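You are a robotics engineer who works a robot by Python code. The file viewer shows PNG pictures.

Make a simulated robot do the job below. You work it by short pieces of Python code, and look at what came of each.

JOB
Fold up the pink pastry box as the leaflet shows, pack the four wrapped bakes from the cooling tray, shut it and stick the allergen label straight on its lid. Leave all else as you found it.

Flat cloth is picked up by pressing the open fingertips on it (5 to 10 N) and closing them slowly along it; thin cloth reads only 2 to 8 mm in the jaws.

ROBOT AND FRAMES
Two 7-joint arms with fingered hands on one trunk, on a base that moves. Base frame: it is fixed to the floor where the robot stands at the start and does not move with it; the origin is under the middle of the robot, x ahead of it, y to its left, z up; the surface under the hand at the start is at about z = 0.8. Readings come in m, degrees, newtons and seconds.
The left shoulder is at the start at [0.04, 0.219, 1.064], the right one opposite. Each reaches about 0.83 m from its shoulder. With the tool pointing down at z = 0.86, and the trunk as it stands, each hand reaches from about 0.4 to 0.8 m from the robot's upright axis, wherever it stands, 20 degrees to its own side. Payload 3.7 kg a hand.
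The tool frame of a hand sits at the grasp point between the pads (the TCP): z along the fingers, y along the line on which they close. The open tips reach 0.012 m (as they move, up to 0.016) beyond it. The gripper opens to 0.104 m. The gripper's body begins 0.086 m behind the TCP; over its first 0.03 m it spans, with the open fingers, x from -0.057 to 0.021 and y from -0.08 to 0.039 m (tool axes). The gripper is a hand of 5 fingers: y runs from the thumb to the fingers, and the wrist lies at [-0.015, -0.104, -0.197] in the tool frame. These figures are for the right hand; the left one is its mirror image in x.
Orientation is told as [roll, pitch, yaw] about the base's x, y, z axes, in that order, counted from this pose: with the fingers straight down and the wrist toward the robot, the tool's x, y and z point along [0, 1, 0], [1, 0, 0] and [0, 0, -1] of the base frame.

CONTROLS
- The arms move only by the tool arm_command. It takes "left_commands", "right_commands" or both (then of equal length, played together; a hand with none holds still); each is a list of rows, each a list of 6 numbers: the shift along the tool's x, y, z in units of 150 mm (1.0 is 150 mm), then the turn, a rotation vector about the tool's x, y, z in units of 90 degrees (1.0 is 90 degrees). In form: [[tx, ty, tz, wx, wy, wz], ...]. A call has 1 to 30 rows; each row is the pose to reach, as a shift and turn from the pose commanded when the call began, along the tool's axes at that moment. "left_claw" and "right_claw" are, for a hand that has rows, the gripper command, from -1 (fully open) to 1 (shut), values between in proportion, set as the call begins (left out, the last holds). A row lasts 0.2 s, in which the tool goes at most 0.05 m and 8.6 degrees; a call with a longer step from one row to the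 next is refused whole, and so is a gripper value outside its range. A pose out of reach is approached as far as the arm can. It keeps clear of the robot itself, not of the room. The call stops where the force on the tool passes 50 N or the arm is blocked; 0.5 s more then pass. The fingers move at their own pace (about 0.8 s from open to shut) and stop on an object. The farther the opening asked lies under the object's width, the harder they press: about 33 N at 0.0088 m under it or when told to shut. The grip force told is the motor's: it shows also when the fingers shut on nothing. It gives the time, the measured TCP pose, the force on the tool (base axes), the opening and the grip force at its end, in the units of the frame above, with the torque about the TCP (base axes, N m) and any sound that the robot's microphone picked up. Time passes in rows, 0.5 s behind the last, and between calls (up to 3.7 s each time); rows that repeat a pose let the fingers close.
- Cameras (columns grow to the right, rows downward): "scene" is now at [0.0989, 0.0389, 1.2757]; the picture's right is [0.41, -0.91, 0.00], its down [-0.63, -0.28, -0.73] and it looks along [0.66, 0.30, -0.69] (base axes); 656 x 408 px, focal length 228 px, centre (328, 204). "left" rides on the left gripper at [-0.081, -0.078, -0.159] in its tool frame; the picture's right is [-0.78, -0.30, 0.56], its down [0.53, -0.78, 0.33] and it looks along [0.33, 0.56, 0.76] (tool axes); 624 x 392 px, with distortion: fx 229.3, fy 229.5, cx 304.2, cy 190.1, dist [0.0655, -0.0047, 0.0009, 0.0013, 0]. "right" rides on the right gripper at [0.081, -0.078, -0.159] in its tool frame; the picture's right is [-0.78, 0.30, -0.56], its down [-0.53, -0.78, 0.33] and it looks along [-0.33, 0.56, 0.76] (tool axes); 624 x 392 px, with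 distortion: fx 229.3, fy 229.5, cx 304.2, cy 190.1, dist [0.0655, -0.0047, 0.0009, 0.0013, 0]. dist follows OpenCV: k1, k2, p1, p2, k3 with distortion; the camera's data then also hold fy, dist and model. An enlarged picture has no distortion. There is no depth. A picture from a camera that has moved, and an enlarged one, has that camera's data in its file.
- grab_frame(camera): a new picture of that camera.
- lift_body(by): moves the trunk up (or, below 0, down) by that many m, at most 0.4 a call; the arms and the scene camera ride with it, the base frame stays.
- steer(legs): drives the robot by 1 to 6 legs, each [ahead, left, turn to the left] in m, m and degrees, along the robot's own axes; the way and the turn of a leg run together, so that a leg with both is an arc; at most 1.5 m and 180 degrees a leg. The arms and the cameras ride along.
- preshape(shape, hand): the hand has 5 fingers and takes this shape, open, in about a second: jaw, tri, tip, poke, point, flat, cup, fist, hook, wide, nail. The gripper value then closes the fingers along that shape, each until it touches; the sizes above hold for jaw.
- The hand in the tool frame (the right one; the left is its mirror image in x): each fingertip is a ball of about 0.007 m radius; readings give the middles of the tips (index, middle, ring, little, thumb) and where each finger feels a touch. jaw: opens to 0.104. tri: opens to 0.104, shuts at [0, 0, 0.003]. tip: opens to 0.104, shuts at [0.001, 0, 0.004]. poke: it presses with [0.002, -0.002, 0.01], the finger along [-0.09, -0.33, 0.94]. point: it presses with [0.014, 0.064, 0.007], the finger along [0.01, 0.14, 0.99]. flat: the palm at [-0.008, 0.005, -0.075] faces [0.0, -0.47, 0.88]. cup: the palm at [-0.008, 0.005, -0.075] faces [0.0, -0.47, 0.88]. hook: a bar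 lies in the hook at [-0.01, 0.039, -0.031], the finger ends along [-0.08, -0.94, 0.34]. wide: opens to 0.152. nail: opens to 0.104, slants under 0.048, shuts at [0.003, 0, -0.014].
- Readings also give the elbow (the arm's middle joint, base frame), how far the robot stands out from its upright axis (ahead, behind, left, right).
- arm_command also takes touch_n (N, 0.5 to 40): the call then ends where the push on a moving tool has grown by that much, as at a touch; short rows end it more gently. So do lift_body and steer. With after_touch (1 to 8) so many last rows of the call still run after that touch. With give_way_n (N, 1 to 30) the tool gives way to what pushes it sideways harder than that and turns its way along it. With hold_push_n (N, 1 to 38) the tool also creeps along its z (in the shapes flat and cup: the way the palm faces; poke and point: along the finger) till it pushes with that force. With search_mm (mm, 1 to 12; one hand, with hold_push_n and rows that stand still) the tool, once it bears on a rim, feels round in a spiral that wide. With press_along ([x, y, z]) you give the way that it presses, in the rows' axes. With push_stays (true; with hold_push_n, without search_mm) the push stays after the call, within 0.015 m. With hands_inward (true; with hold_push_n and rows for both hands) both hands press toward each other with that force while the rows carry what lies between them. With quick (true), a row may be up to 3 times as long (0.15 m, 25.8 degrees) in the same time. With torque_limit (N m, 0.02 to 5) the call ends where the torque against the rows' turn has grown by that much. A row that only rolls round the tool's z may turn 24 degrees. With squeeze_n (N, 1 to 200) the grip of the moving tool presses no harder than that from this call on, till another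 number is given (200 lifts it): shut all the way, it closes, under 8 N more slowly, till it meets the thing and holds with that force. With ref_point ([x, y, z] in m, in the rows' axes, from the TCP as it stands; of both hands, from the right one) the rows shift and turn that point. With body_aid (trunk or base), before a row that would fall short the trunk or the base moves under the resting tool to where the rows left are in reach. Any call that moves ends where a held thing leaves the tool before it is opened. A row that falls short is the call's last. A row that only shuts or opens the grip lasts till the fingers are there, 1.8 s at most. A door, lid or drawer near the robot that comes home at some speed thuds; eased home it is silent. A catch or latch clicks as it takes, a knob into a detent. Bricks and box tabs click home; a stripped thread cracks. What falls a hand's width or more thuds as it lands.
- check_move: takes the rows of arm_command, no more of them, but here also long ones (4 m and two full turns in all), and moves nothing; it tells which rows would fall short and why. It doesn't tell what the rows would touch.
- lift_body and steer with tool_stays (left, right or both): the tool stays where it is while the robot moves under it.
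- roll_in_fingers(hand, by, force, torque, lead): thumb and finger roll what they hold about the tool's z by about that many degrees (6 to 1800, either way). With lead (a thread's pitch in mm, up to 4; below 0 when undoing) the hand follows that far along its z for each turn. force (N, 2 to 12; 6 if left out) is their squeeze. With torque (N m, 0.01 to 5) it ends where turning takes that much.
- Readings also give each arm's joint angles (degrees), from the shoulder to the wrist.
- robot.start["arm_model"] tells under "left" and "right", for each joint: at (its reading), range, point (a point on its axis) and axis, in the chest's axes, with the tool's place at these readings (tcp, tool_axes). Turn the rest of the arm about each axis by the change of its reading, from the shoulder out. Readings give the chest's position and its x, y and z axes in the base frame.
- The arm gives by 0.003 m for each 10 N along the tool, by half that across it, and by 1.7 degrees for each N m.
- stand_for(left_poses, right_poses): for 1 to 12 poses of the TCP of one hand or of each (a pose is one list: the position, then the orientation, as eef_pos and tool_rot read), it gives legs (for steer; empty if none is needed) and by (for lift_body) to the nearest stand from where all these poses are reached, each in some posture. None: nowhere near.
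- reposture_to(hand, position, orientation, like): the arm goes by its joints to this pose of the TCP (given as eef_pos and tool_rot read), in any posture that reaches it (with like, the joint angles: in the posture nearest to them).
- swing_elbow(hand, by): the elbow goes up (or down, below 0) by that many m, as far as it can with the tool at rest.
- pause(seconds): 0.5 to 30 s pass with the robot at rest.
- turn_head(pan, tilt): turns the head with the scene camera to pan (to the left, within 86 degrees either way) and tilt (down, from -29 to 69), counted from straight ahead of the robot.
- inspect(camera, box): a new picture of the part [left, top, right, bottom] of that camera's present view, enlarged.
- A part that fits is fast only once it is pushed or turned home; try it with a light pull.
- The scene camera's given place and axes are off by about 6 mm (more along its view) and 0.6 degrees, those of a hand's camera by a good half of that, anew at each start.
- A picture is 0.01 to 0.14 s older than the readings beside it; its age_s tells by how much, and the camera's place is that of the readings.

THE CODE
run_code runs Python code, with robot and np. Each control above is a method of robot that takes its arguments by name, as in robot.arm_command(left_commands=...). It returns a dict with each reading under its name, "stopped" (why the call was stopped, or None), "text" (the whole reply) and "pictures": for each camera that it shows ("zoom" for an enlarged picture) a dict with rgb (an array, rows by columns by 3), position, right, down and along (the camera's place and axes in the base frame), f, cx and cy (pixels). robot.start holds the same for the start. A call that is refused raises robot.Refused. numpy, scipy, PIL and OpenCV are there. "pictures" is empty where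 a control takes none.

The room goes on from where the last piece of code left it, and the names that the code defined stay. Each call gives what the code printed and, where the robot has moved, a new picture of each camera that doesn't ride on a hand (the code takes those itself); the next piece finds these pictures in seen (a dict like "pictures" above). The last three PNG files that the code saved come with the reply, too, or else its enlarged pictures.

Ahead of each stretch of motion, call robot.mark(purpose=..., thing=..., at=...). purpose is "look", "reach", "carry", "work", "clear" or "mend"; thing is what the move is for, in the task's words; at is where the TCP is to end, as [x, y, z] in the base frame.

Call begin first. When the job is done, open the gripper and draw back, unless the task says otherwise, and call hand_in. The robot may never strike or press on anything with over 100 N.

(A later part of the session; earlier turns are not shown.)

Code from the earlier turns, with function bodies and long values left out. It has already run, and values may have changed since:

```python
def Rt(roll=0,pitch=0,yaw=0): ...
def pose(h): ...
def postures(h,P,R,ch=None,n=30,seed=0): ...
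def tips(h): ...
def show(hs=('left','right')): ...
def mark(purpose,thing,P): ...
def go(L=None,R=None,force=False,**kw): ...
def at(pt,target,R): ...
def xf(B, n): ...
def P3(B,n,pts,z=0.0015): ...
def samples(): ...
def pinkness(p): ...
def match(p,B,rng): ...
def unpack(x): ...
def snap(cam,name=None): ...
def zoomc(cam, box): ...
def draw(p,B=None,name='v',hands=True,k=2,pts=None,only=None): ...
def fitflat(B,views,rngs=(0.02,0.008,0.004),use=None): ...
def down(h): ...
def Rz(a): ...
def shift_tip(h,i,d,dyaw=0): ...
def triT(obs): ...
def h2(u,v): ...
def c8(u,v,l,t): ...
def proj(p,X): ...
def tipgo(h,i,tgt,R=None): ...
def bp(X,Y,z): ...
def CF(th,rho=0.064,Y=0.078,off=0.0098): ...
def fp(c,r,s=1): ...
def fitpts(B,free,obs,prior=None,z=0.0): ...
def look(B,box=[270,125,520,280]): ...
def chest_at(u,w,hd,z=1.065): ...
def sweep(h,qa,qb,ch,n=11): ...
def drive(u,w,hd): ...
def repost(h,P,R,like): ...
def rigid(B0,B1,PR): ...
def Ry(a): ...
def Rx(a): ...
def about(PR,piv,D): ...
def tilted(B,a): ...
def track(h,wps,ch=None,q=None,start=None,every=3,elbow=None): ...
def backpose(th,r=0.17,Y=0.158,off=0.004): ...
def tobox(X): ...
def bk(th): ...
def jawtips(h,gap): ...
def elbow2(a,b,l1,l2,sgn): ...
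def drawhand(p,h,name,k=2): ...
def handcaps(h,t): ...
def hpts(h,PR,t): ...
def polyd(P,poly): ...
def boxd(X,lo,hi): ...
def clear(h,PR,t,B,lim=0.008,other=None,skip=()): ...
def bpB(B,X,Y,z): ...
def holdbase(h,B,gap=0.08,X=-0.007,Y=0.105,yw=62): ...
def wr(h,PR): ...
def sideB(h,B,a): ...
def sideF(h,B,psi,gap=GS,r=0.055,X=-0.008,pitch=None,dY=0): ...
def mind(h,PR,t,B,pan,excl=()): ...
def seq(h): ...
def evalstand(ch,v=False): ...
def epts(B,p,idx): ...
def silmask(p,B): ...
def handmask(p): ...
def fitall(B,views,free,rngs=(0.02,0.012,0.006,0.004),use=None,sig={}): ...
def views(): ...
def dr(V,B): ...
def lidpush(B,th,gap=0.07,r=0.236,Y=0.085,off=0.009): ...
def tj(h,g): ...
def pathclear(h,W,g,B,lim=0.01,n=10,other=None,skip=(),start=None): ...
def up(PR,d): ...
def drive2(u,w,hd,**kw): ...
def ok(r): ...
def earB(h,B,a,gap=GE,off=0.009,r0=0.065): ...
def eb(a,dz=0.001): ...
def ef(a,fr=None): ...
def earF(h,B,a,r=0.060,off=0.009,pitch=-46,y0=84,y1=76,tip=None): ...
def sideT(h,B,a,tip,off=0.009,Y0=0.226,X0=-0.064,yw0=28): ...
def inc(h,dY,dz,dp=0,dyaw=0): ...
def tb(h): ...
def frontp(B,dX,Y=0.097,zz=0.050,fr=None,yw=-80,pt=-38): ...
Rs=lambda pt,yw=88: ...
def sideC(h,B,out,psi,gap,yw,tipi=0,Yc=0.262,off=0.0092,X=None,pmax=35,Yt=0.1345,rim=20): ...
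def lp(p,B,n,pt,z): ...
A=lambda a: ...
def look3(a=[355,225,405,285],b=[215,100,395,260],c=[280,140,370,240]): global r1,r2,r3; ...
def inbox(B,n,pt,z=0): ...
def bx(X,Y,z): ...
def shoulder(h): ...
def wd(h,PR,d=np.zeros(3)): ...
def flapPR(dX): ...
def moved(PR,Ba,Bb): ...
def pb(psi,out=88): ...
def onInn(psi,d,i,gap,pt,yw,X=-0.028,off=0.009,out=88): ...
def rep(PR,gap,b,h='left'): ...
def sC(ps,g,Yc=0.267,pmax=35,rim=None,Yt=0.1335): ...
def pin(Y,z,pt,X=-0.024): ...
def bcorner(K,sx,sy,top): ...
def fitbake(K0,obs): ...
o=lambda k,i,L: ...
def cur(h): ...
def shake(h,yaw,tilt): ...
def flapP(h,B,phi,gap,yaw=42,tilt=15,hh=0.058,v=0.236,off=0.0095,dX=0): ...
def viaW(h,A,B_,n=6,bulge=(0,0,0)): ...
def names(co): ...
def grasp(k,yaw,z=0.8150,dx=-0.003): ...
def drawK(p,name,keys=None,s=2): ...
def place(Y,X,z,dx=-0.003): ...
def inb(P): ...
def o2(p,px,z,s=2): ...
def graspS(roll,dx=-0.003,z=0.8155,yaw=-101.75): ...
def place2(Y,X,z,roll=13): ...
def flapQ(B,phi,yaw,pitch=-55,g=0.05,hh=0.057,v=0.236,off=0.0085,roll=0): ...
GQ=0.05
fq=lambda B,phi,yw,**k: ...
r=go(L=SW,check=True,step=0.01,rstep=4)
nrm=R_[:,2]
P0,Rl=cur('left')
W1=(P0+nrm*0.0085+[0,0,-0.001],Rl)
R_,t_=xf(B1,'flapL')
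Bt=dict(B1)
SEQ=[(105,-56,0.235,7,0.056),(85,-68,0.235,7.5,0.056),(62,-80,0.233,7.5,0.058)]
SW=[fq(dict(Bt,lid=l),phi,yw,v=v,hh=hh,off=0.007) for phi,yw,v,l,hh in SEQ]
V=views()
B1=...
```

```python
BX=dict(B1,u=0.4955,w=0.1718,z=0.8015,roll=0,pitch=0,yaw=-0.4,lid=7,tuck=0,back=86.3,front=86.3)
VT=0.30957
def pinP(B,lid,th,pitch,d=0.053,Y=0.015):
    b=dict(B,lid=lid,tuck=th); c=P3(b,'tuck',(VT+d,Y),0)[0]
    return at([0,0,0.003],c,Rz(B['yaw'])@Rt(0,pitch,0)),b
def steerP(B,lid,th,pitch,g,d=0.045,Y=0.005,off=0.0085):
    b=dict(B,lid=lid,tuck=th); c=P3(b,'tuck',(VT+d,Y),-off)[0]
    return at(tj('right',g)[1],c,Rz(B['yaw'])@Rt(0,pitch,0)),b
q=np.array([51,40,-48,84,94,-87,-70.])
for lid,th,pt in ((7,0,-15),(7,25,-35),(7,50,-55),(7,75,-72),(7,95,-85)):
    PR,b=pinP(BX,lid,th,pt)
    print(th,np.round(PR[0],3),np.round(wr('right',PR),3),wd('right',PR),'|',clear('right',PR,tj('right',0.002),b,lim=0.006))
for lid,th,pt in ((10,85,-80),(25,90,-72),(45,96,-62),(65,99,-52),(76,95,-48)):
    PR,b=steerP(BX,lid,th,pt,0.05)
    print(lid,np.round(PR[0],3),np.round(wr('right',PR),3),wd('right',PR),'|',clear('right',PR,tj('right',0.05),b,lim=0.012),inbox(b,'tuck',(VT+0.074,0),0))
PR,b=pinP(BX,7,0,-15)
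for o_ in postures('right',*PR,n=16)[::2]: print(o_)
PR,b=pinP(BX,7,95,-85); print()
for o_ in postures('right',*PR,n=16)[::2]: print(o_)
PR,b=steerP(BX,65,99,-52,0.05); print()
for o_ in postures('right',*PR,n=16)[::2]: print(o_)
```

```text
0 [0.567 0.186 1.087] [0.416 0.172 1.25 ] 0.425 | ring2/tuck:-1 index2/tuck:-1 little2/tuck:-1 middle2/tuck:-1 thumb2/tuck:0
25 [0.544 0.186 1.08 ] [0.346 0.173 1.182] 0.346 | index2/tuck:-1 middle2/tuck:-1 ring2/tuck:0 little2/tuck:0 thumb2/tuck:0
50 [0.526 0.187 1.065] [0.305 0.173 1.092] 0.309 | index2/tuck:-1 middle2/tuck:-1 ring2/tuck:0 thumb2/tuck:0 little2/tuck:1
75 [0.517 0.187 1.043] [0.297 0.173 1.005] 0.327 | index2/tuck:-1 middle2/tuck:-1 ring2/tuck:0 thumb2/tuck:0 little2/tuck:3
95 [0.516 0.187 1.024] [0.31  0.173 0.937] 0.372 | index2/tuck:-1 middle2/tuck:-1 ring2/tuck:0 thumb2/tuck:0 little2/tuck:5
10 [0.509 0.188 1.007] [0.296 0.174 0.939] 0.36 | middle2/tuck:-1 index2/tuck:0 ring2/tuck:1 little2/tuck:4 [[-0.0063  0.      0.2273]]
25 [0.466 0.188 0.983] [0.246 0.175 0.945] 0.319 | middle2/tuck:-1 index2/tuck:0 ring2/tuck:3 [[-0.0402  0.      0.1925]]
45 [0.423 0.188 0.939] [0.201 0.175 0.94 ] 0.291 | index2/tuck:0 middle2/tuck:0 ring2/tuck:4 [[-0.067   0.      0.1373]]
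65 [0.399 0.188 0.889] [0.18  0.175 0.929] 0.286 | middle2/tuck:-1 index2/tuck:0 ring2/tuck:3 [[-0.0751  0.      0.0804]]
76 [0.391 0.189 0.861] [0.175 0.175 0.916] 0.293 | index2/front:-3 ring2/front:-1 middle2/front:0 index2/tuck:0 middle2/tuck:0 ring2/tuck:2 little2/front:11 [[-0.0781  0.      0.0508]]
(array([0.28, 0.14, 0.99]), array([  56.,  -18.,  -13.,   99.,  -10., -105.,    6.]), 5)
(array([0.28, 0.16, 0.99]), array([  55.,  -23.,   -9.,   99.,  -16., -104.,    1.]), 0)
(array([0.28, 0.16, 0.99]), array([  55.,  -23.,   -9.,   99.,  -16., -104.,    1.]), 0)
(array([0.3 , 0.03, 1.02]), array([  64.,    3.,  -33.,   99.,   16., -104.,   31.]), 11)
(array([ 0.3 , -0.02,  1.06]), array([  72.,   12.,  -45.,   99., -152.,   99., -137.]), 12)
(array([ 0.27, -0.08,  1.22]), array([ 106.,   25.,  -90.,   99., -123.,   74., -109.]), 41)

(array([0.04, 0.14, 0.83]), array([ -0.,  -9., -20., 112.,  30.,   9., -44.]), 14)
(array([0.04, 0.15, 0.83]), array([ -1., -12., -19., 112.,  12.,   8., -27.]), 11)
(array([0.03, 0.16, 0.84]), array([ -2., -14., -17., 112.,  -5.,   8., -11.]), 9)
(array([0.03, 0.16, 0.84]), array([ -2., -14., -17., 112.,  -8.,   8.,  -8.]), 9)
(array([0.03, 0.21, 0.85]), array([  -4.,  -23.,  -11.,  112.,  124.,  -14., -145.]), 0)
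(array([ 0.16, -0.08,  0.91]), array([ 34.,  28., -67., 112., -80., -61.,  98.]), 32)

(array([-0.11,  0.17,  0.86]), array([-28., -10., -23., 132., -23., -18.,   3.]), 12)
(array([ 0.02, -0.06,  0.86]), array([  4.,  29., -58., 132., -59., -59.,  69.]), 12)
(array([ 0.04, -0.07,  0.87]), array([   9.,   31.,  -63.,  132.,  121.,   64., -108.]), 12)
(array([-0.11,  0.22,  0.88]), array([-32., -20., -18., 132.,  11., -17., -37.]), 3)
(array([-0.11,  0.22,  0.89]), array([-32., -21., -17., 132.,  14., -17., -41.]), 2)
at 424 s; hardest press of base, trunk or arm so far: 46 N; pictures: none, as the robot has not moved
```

```python
P0,Rr=pose('right')
UR=(P0+[-0.007,-0.003,0.078],Rr)
T0=pinP(BX,7,0,-15)[0]
Rb0=Rz(BX['yaw'])
WR=[(np.array([0.425,0.06,0.99]),Rb0@Rt(0,-8,68)),(np.array([0.46,0.13,1.10]),Rb0@Rt(0,-15,30)),(T0[0]+[-0.04,-0.01,0.052],Rb0@Rt(0,-15,6)),up(T0,0.04)]
pathclear('right',[UR],0.04,BX,lim=0.009,n=6,skip=('base','table'),start=(P0,Rr))
pathclear('right',WR,0.04,BX,lim=0.02,n=30,start=UR)
FO=[pinP(BX,*a)[0] for a in ((7,25,-35),(7,50,-55),(7,75,-72),(7,95,-85))]
ST=[steerP(BX,*a,0.05)[0] for a in ((10,85,-80),(25,90,-72),(45,96,-62),(65,99,-52),(74,96,-48))]
go(R=[UR]+WR+[T0]+FO+ST,check=True,step=0.05,rstep=10)
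for pitch,yw in ((-40,-93),(-30,-93),(-45,-90)):
    BS=at(tj('left',0.004)[0],bpB(BX,0.0795+0.004+0.0015+0.007+0.002,0.085,0.862),Rb0@Rt(0,pitch,yw))
    print(pitch,yw,np.round(BS[0],3),wd('left',BS),[clear('left',BS,tj('left',0.004),dict(BX,lid=l,flapL=85),lim=0.012) for l in (7,60)])
```

```text
r 0 [0.441 0.052 0.849] index1/front:7 index2/front:9
r 0 [0.434 0.051 0.923] palm/flapR:19
24 every row is in reach
right fingertips at the last pose, as now bent (base frame): [[0.323, 0.306, 0.868], [0.326, 0.29, 0.869], [0.329, 0.272, 0.87], [0.324, 0.255, 0.878], [0.312, 0.297, 0.856]]
-40 -93 [0.597 0.265 0.859] 0.576 ['index1/lid:-3 index1/flapL:-2 index2/back:-1 index2/lid:-1 palm/lid:3 palm/flapL:3 thumb1/back:7', 'index2/back:-1 index2/lid:0 thumb1/back:7 thumb1/earBL:7 thumb2/back:9 thumb2/earBL:9 thumb1/outL:10']
-30 -93 [0.597 0.266 0.861] 0.565 ['index1/lid:-4 palm/lid:-3 palm/flapL:-3 index2/lid:-2 index2/back:-1 index1/flapL:2 thumb1/back:7', 'index2/back:-1 index2/lid:-1 thumb1/back:7 thumb1/earBL:7 thumb2/back:9 thumb2/earBL:9 thumb1/outL:10']
-45 -90 [0.596 0.265 0.858] 0.573 ['index1/lid:-4 index1/flapL:-3 index2/lid:-1 index2/back:0 thumb1/back:5 thumb1/earBL:5 palm/lid:6', 'index2/back:0 index2/lid:0 thumb1/back:5 thumb1/earBL:5 thumb2/back:7 thumb2/earBL:7 thumb1/outL:7']
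at 424 s; hardest press of base, trunk or arm so far: 46 N; pictures: scene
```

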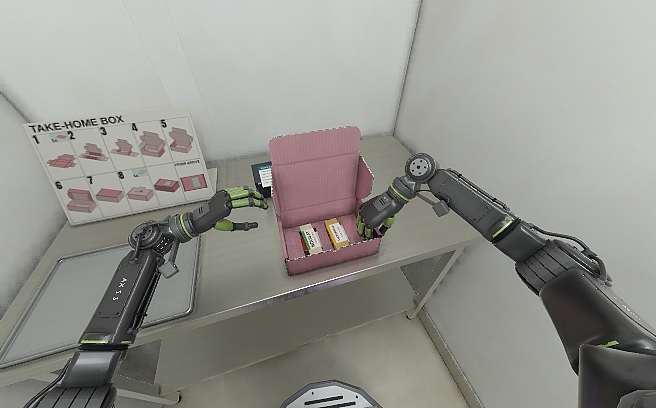

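```python
def backS(B,gapX,Y=0.085,z=0.858,pitch=-45,yw=-95): return at(tj('left',0.004)[0],bpB(B,0.0795+0.0035+0.0015+0.007+gapX,Y,z),Rz(B['yaw'])@Rt(0,pitch,yw))
BS0=backS(BX,0.012)
WL=[(np.array([0.575,0.35,0.90]),Rb0@Rt(0,-52,-90)),up(BS0,[0.003,0.06,0.008]),BS0]
print(wd('left',BS0)); pathclear('left',WL,0.01,BX,lim=0.012,n=20)
r=go(L=WL,check=True)
if 'every row' in r['text']:
    mark('clear','right wall of the box',UR[0])
    ok(go(R=[(P0+[0,-0.0005,0.001],Rr)],rg=0.04,step=0.005,quiet=True))
    ok(go(R=[UR],step=0.025,quiet=True))
    mark('reach','tuck of the lid',T0[0])
    ok(go(L=WL,R=WR,lg=0.004,rg=0.04,step=0.035,rstep=8))
    V=views()
    B1=fitall(BX,V,['u','w','yaw','back','lid','flapL','flapR'],use=['base','front','back','lid','flapL','flapR','outL','outR'],rngs=(0.01,0.006,0.004))
    dr(V,B1)
```

```text
0.6
l 14 [0.609 0.307 0.86 ] index2/back:11 index1/lid:11 index2/earBL:11 index1/flapL:11
l 15 [0.608 0.298 0.859] index1/lid:8 index1/flapL:8 index2/back:10 index2/lid:10 index2/flapL:10 index2/earBL:11
l 16 [0.608 0.29  0.858] index1/lid:7 index1/flapL:8 index2/lid:9 index2/back:10 index2/flapL:11
l 17 [0.607 0.282 0.857] index1/lid:7 index1/flapL:8 index2/lid:9 index2/back:10
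l 18 [0.607 0.273 0.856] index1/lid:7 index1/flapL:8 index2/back:9 index2/lid:9
l 19 [0.606 0.265 0.854] index1/lid:6 index2/lid:8 index1/flapL:8 index2/back:9
5 every row is in reach
left fingertips at the last pose, as now bent (base frame): [[0.5, 0.41, 0.874], [0.517, 0.413, 0.874], [0.532, 0.418, 0.878], [0.546, 0.429, 0.888], [0.496, 0.457, 0.829]]
left P [0.6072 0.2661 0.8583] rpy [ -0.1 -45.  -95.3] F [-0.2  0.7 -0.1] T [-0.01 -0.05  0.01] gap 0.0034 ff 0.1 el [0.36 0.53 0.97] q [ 54  13 -27  35 -68  81  85]
right P [0.5667 0.1868 1.1272] rpy [ -0.1 -15.   -0.2] F [ 0.  -0.5 -1.2] T [-0.05 -0.03 -0.01] gap 0.0405 ff 0.1 el [ 0.3  -0.05  1.14] q [ 87  18 -57  97  43 -95  52]
{'u': 0.4968, 'w': 0.1714, 'yaw': -0.7, 'back': 89.9, 'lid': 0.6, 'flapL': 83.5, 'flapR': 80.9} res 0.9 mm {'base': 8, 'front': 48, 'back': 1, 'lid': 22, 'flapL': 42, 'outL': 44, 'flapR': 37, 'outR': 33}
at 430 s; hardest press of base, trunk or arm so far: 46 N; pictures: scene, a.png, l.png, r.png
```

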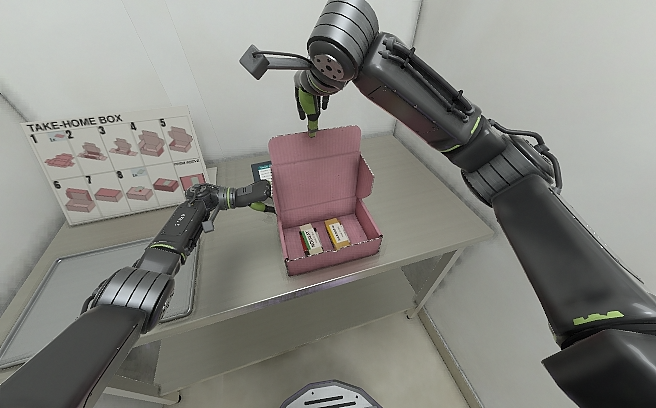

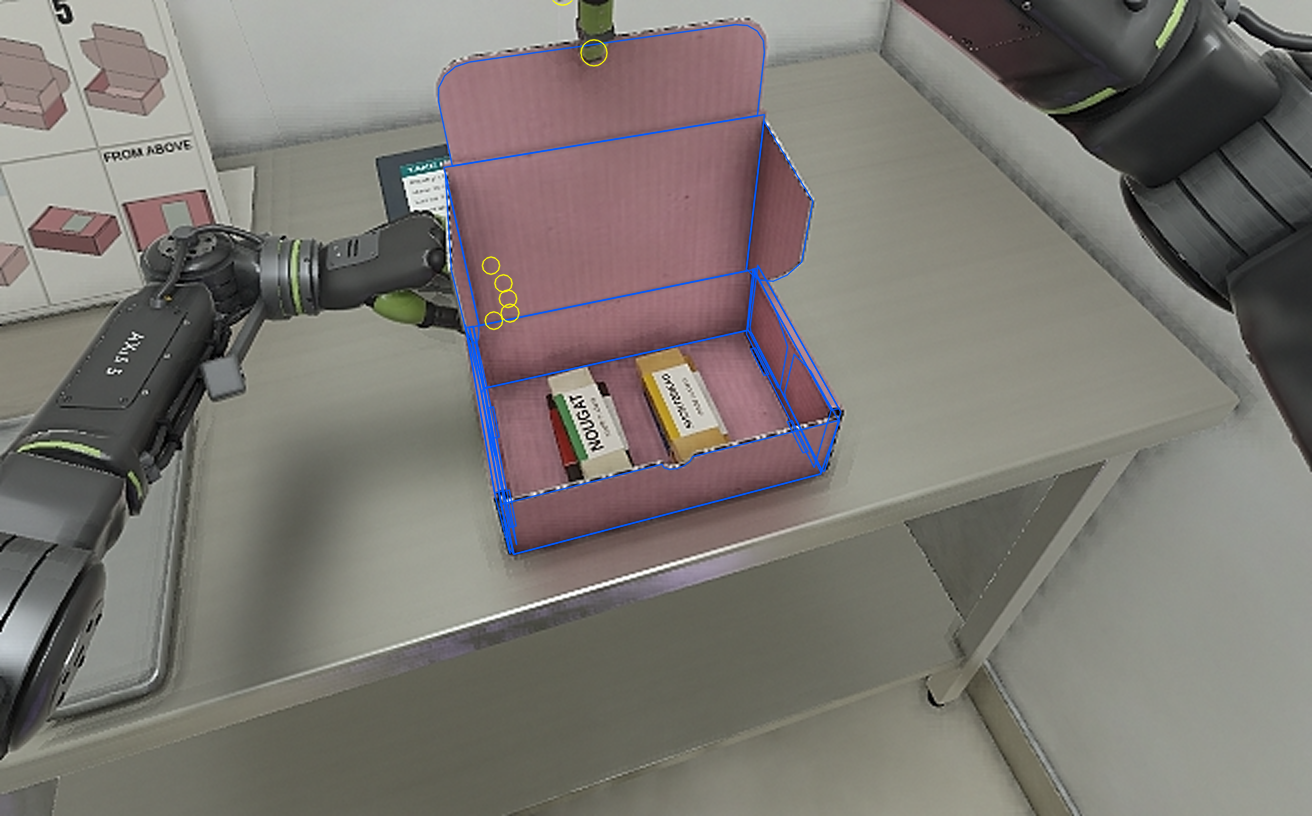

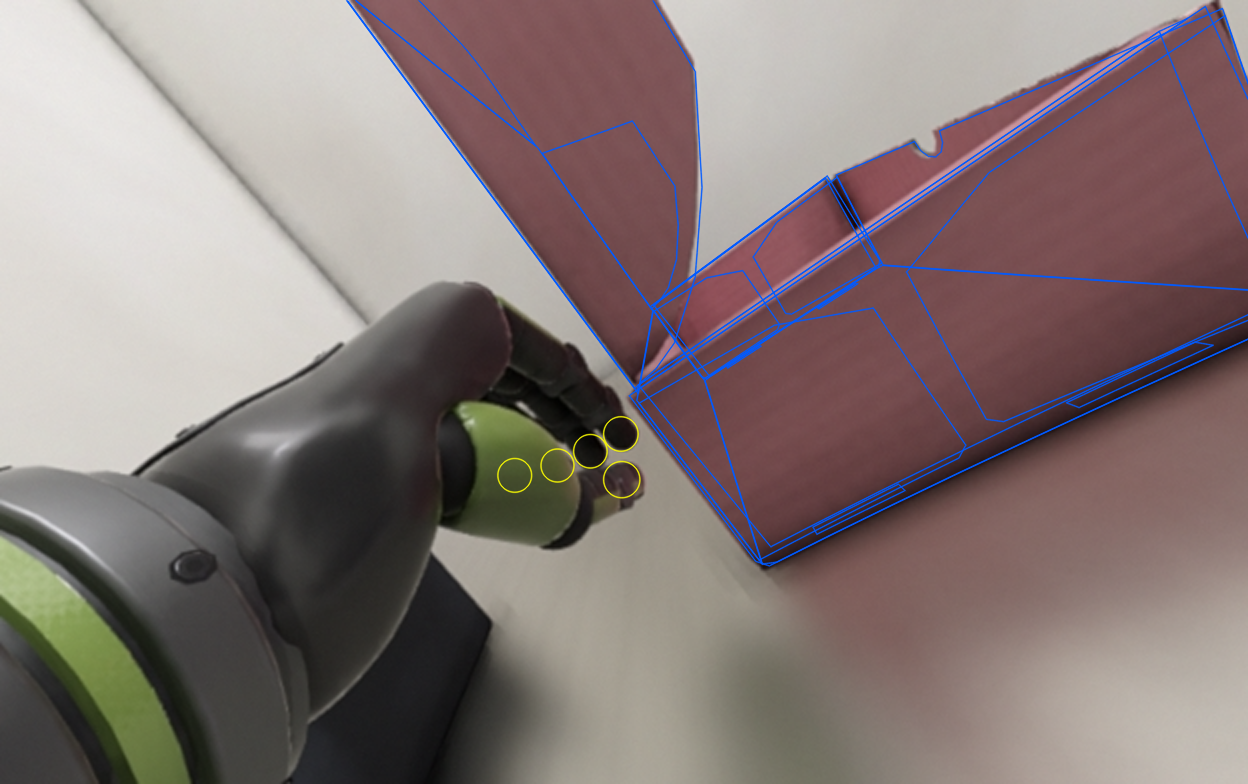

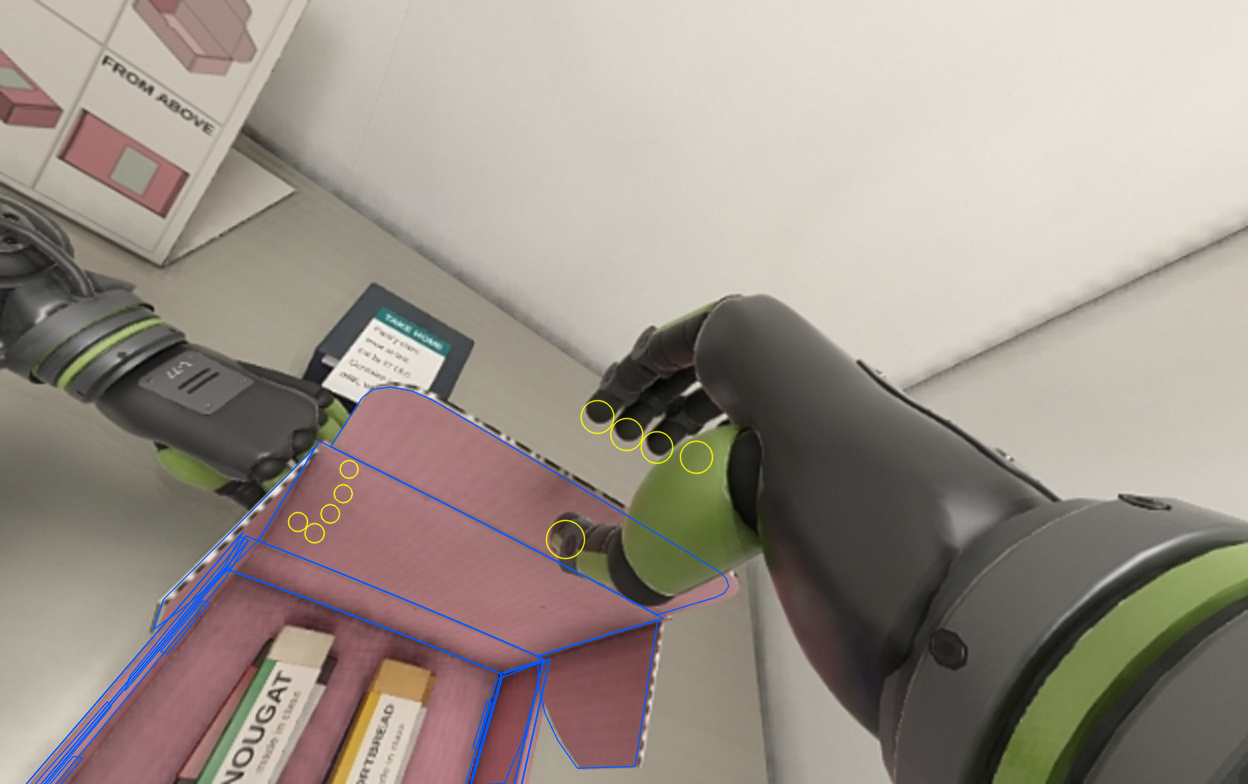

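```python
B2=fitall(B1,V,['u','w','yaw','front','back','lid','tuck','flapL','flapR'],use=['base','front','back','lid','tuck','flapL','flapR','outL','outR'],rngs=(0.006,0.004,0.004))
za=zoomc('left',[520,0,624,66]); draw(za,B2,'l')
zb=zoomc('right',[150,170,400,330]); draw(zb,B2,'r')
zc=zoomc('left',[260,140,400,290]); draw(zc,B2,'a')
```

```text
{'u': 0.4977, 'w': 0.1711, 'yaw': -0.7, 'front': 82.4, 'back': 90.3, 'lid': 0.3, 'tuck': -2.7, 'flapL': 83.3, 'flapR': 81.0} res 0.8 mm {'base': 8, 'front': 46, 'back': 1, 'lid': 22, 'tuck': 53, 'flapL': 42, 'outL': 41, 'flapR': 37, 'outR': 32}
at 430 s; hardest press of base, trunk or arm so far: 46 N; pictures: l.png, r.png, a.png
```

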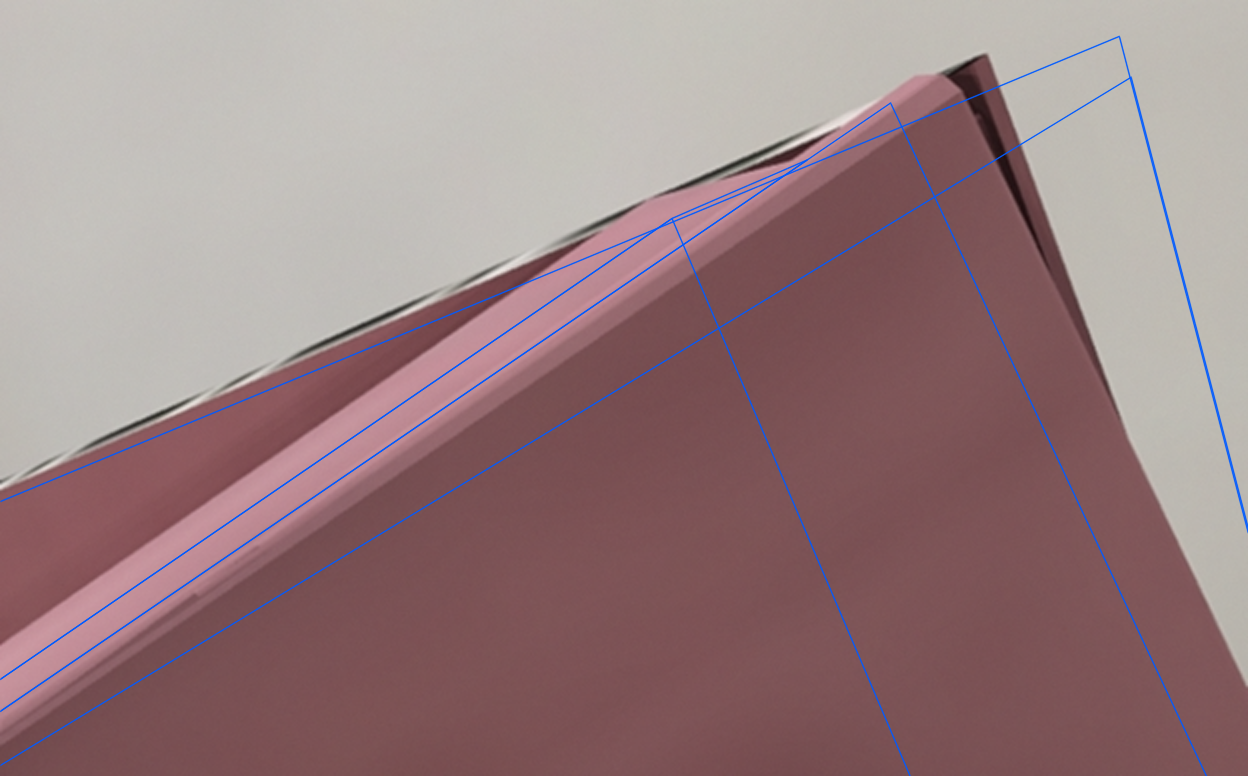

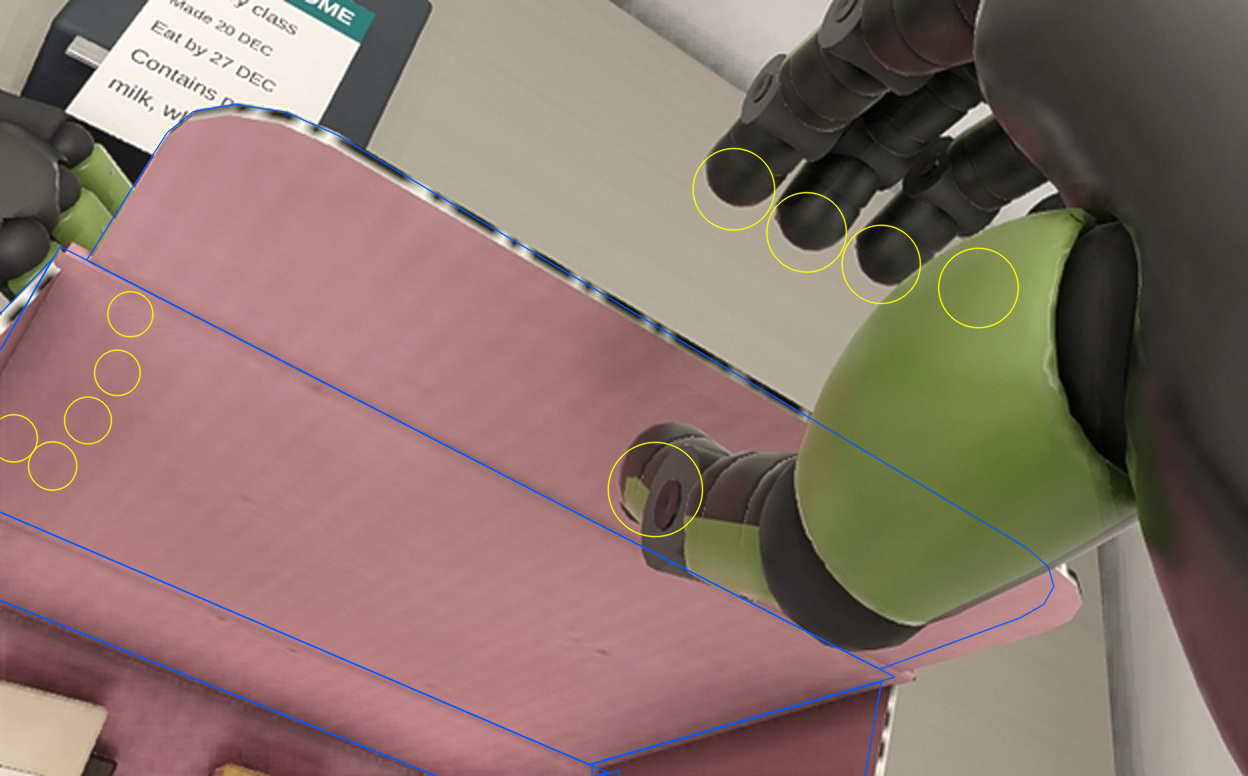

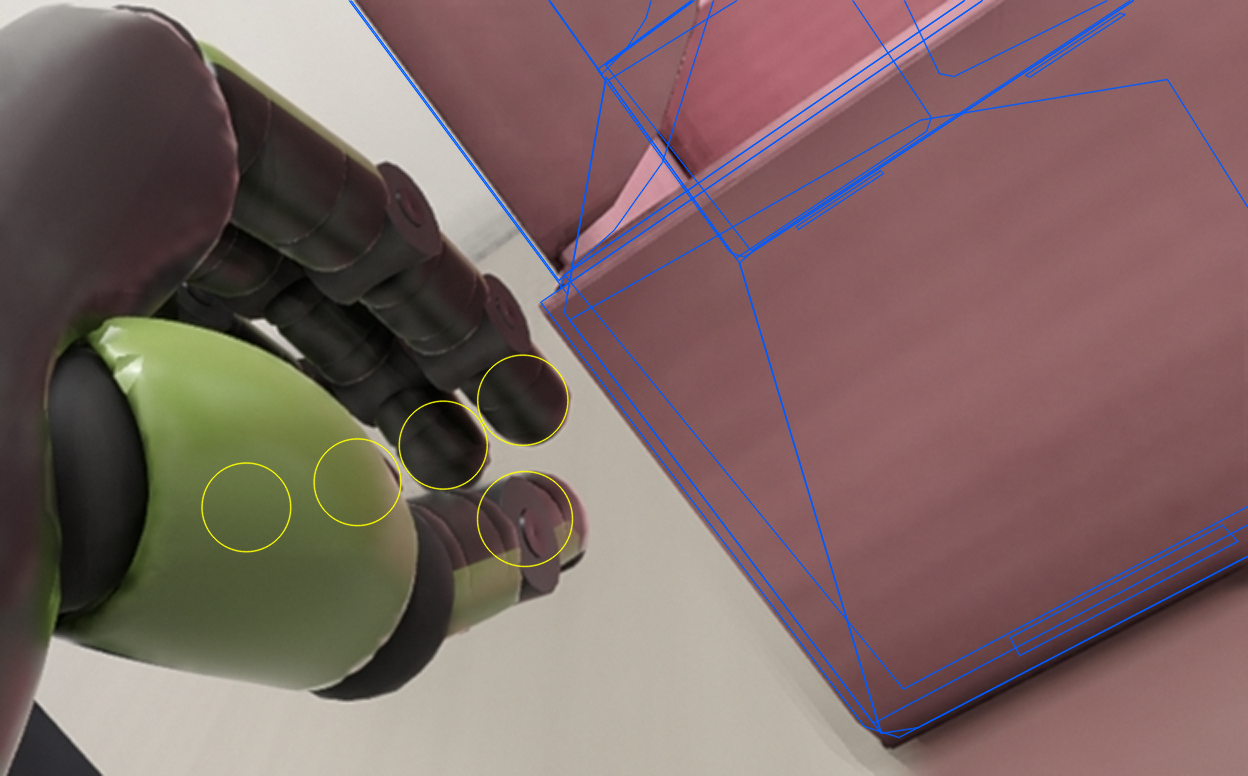

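```python
BX=dict(B2,front=87.3)
T0=pinP(BX,BX['lid'],BX['tuck'],-15,d=0.055)[0]; print(T0[0])
mark('reach','tuck of the lid',T0[0])
ok(go(R=[T0],step=0.015,quiet=True))
ok(go(R=[cur('right')],rg=0,squeeze_n=15,hold=1))
V=views()
B1=fitall(BX,V,['u','w','yaw','lid','tuck','flapL','flapR'],use=['base','front','back','lid','tuck','flapL','flapR','outL','outR'],rngs=(0.008,0.005,0.004))
R_,t_=xf(B1,'tuck'); print(np.round((tips('right')-t_)@R_-[VT,0,0],4))
dr(V,B1)
```

```text
[0.5768 0.1852 1.0894]
stopped: None {'left_mean force': [-0.15, 0.08, 0.13], 'right_mean force': [-0.19, -0.24, 0.27], 'right_touch': [[0.006, -0.0012, 0.003], [-0.011, -0.0025, 0.001], [-0.0267, -0.0015, -0.0015], [-0.0419, 0.0011, -0.012], [-0.0005, -0.0045, 0.004]]}
right P [0.5766 0.1843 1.0895] rpy [  0.4 -14.8  -0.5] F [-0.5 -0.8  0.8] T [-0.06  0.05  0.15] gap 0.0001 ff 15.4 el [ 0.3  -0.06  1.11] q [ 82  19 -58  98  40 -91  53]
{'u': 0.498, 'w': 0.1729, 'yaw': -2.0, 'lid': -0.9, 'tuck': 0.8, 'flapL': 82.7, 'flapR': 81.0} res 0.8 mm {'base': 6, 'front': 45, 'lid': 19, 'tuck': 36, 'flapL': 42, 'outL': 40, 'flapR': 35, 'outR': 39}
[[ 0.0547  0.0204 -0.0005]
 [ 0.0557  0.0031 -0.0014]
 [ 0.0591 -0.0129 -0.002 ]
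 [ 0.0693 -0.0282 -0.0011]
 [ 0.0523  0.0138  0.0106]]
at 433 s; hardest press of base, trunk or arm so far: 46 N; pictures: scene, a.png, l.png, r.png
```

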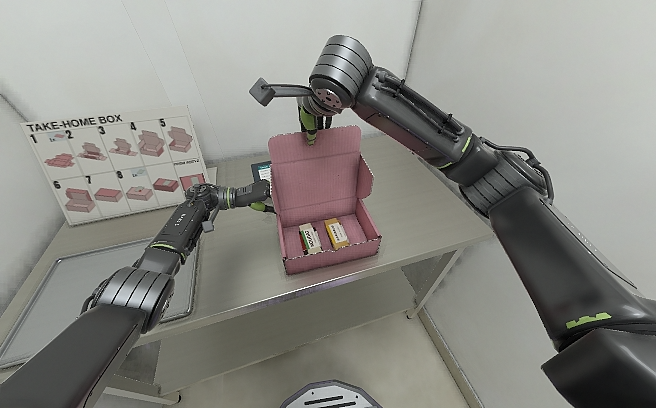

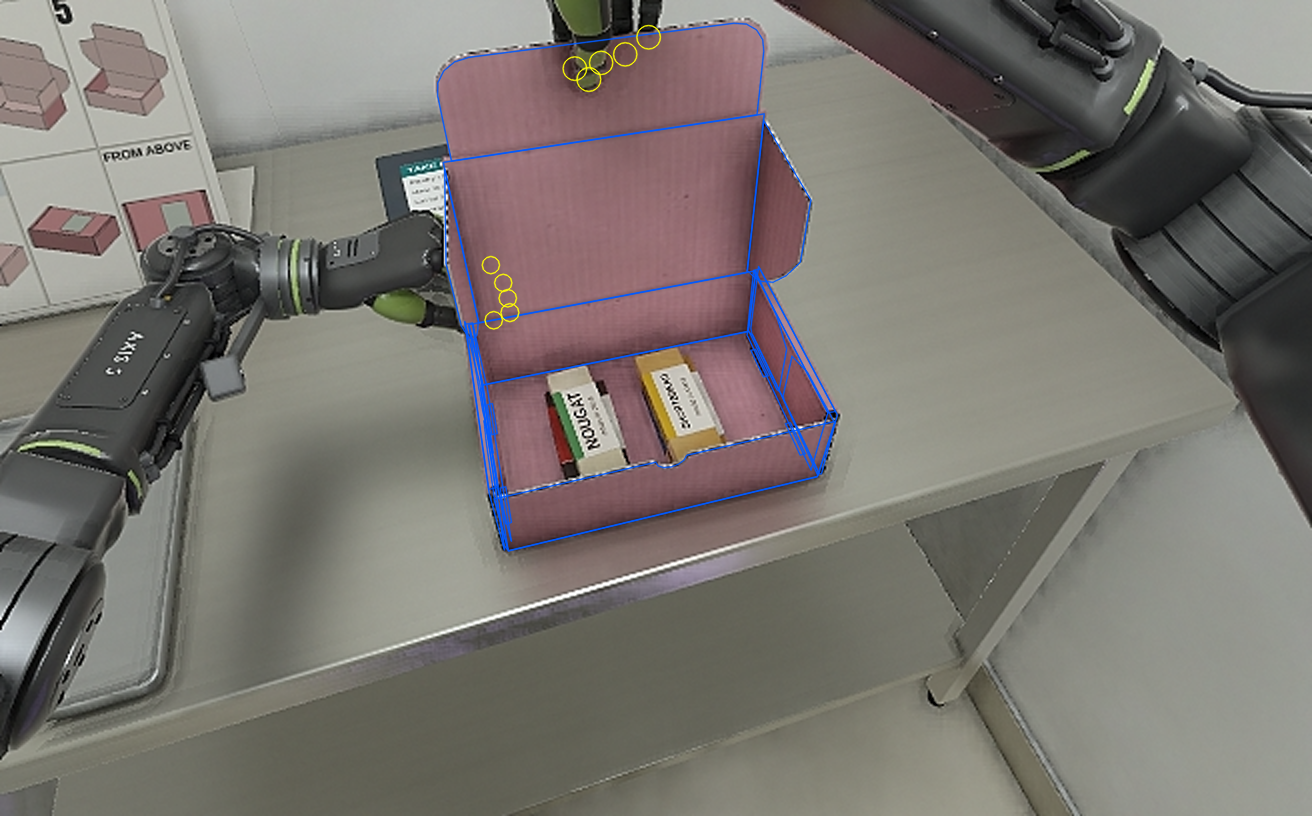

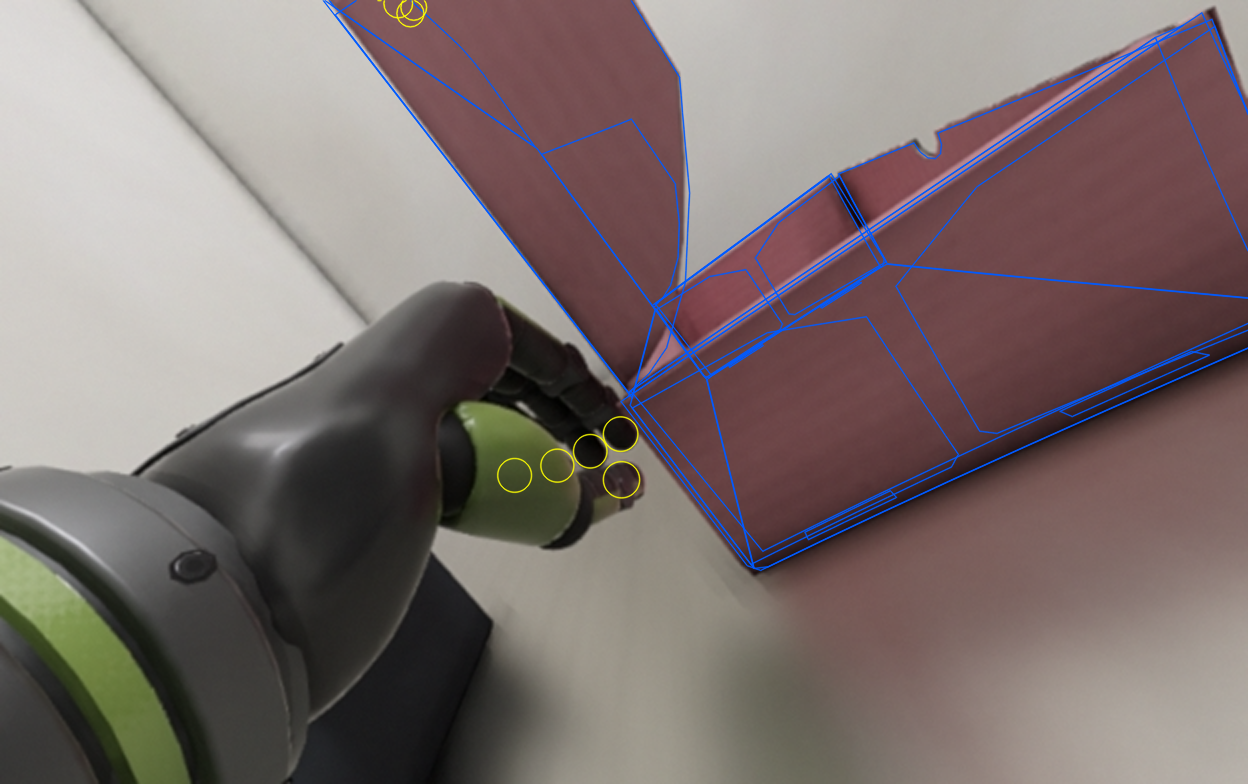

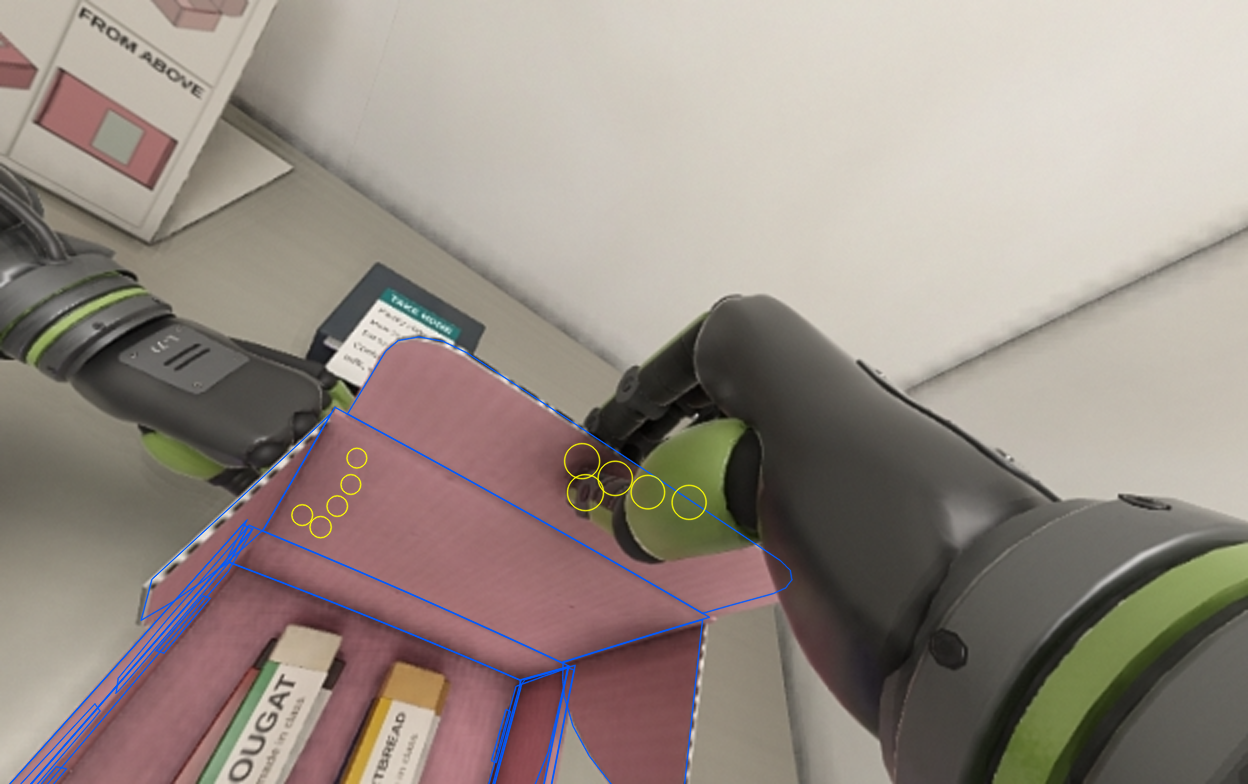

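```python
BX=dict(B1)
PT=np.array([0,-0.002,0.003]); P0,Rr=pose('right')
R_,t_=xf(BX,'tuck'); pinF=(P0+Rr@PT-t_)@R_; print(pinF-[VT,0,0])
def foldP(lid,th,pitch):
    b=dict(BX,lid=lid,tuck=th); R_,t_=xf(b,'tuck')
    return at(PT,R_@pinF+t_,Rz(BX['yaw']+1.0)@Rt(0,pitch,0))
FO=[foldP(*a) for a in ((-0.5,10,-23),(0.3,22,-32),(1,35,-42),(1.8,48,-52),(2.4,61,-61),(3,74,-70),(3.5,86,-78))]
for w in FO: print(np.round(w[0],4))
mark('work','tuck of the lid',FO[-1][0])
ok(go(R=FO,step=0.012,rstep=5))
V=views()
B1=fitall(dict(BX,lid=3.5,tuck=86),V,['u','w','yaw','lid','tuck','flapL','flapR'],use=['base','front','back','lid','tuck','flapL','flapR','outL','outR'],rngs=(0.012,0.006,0.004))
R_,t_=xf(B1,'tuck'); print(np.round((tips('right')-t_)@R_-[VT,0,0],4))
dr(V,B1)
```

```text
[0.0546 0.0142 0.0037]
[0.566  0.1847 1.0882]
[0.5519 0.1852 1.0841]
[0.5385 0.1856 1.0769]
[0.5268 0.186  1.0671]
[0.5183 0.1863 1.0555]
[0.5127 0.1865 1.0426]
[0.5104 0.1866 1.0303]
stopped: None {'right_touch': [[0.0074, 0.0002, 0.0046], [-0.0109, -0.0017, 0.0025], [-0.0278, -0.0011, 0.0004], None, [0.0011, -0.0038, 0.0022]]}
right P [0.5066 0.188  1.0349] rpy [  0.4 -78.8  -1.3] F [-1.1 -1.   5.6] T [-0.05 -0.09 -0.05] gap 0.0001 ff 15.3 el [ 0.21 -0.1   0.98] q [ 53  32 -87 120 -61 -79  94]
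{'u': 0.4987, 'w': 0.1728, 'yaw': -2.4, 'lid': 4.2, 'tuck': 82.9, 'flapL': 81.1, 'flapR': 82.3} res 0.8 mm {'front': 29, 'lid': 35, 'tuck': 36, 'flapL': 45, 'outL': 11, 'flapR': 31, 'outR': 33}
[[ 0.0552  0.0242 -0.0044]
 [ 0.0567  0.0043 -0.0043]
 [ 0.0579 -0.0127 -0.0052]
 [ 0.0717 -0.0263 -0.0081]
 [ 0.0592  0.0175  0.0074]]
at 436 s; hardest press of base, trunk or arm so far: 46 N; pictures: scene, a.png, l.png, r.png
```

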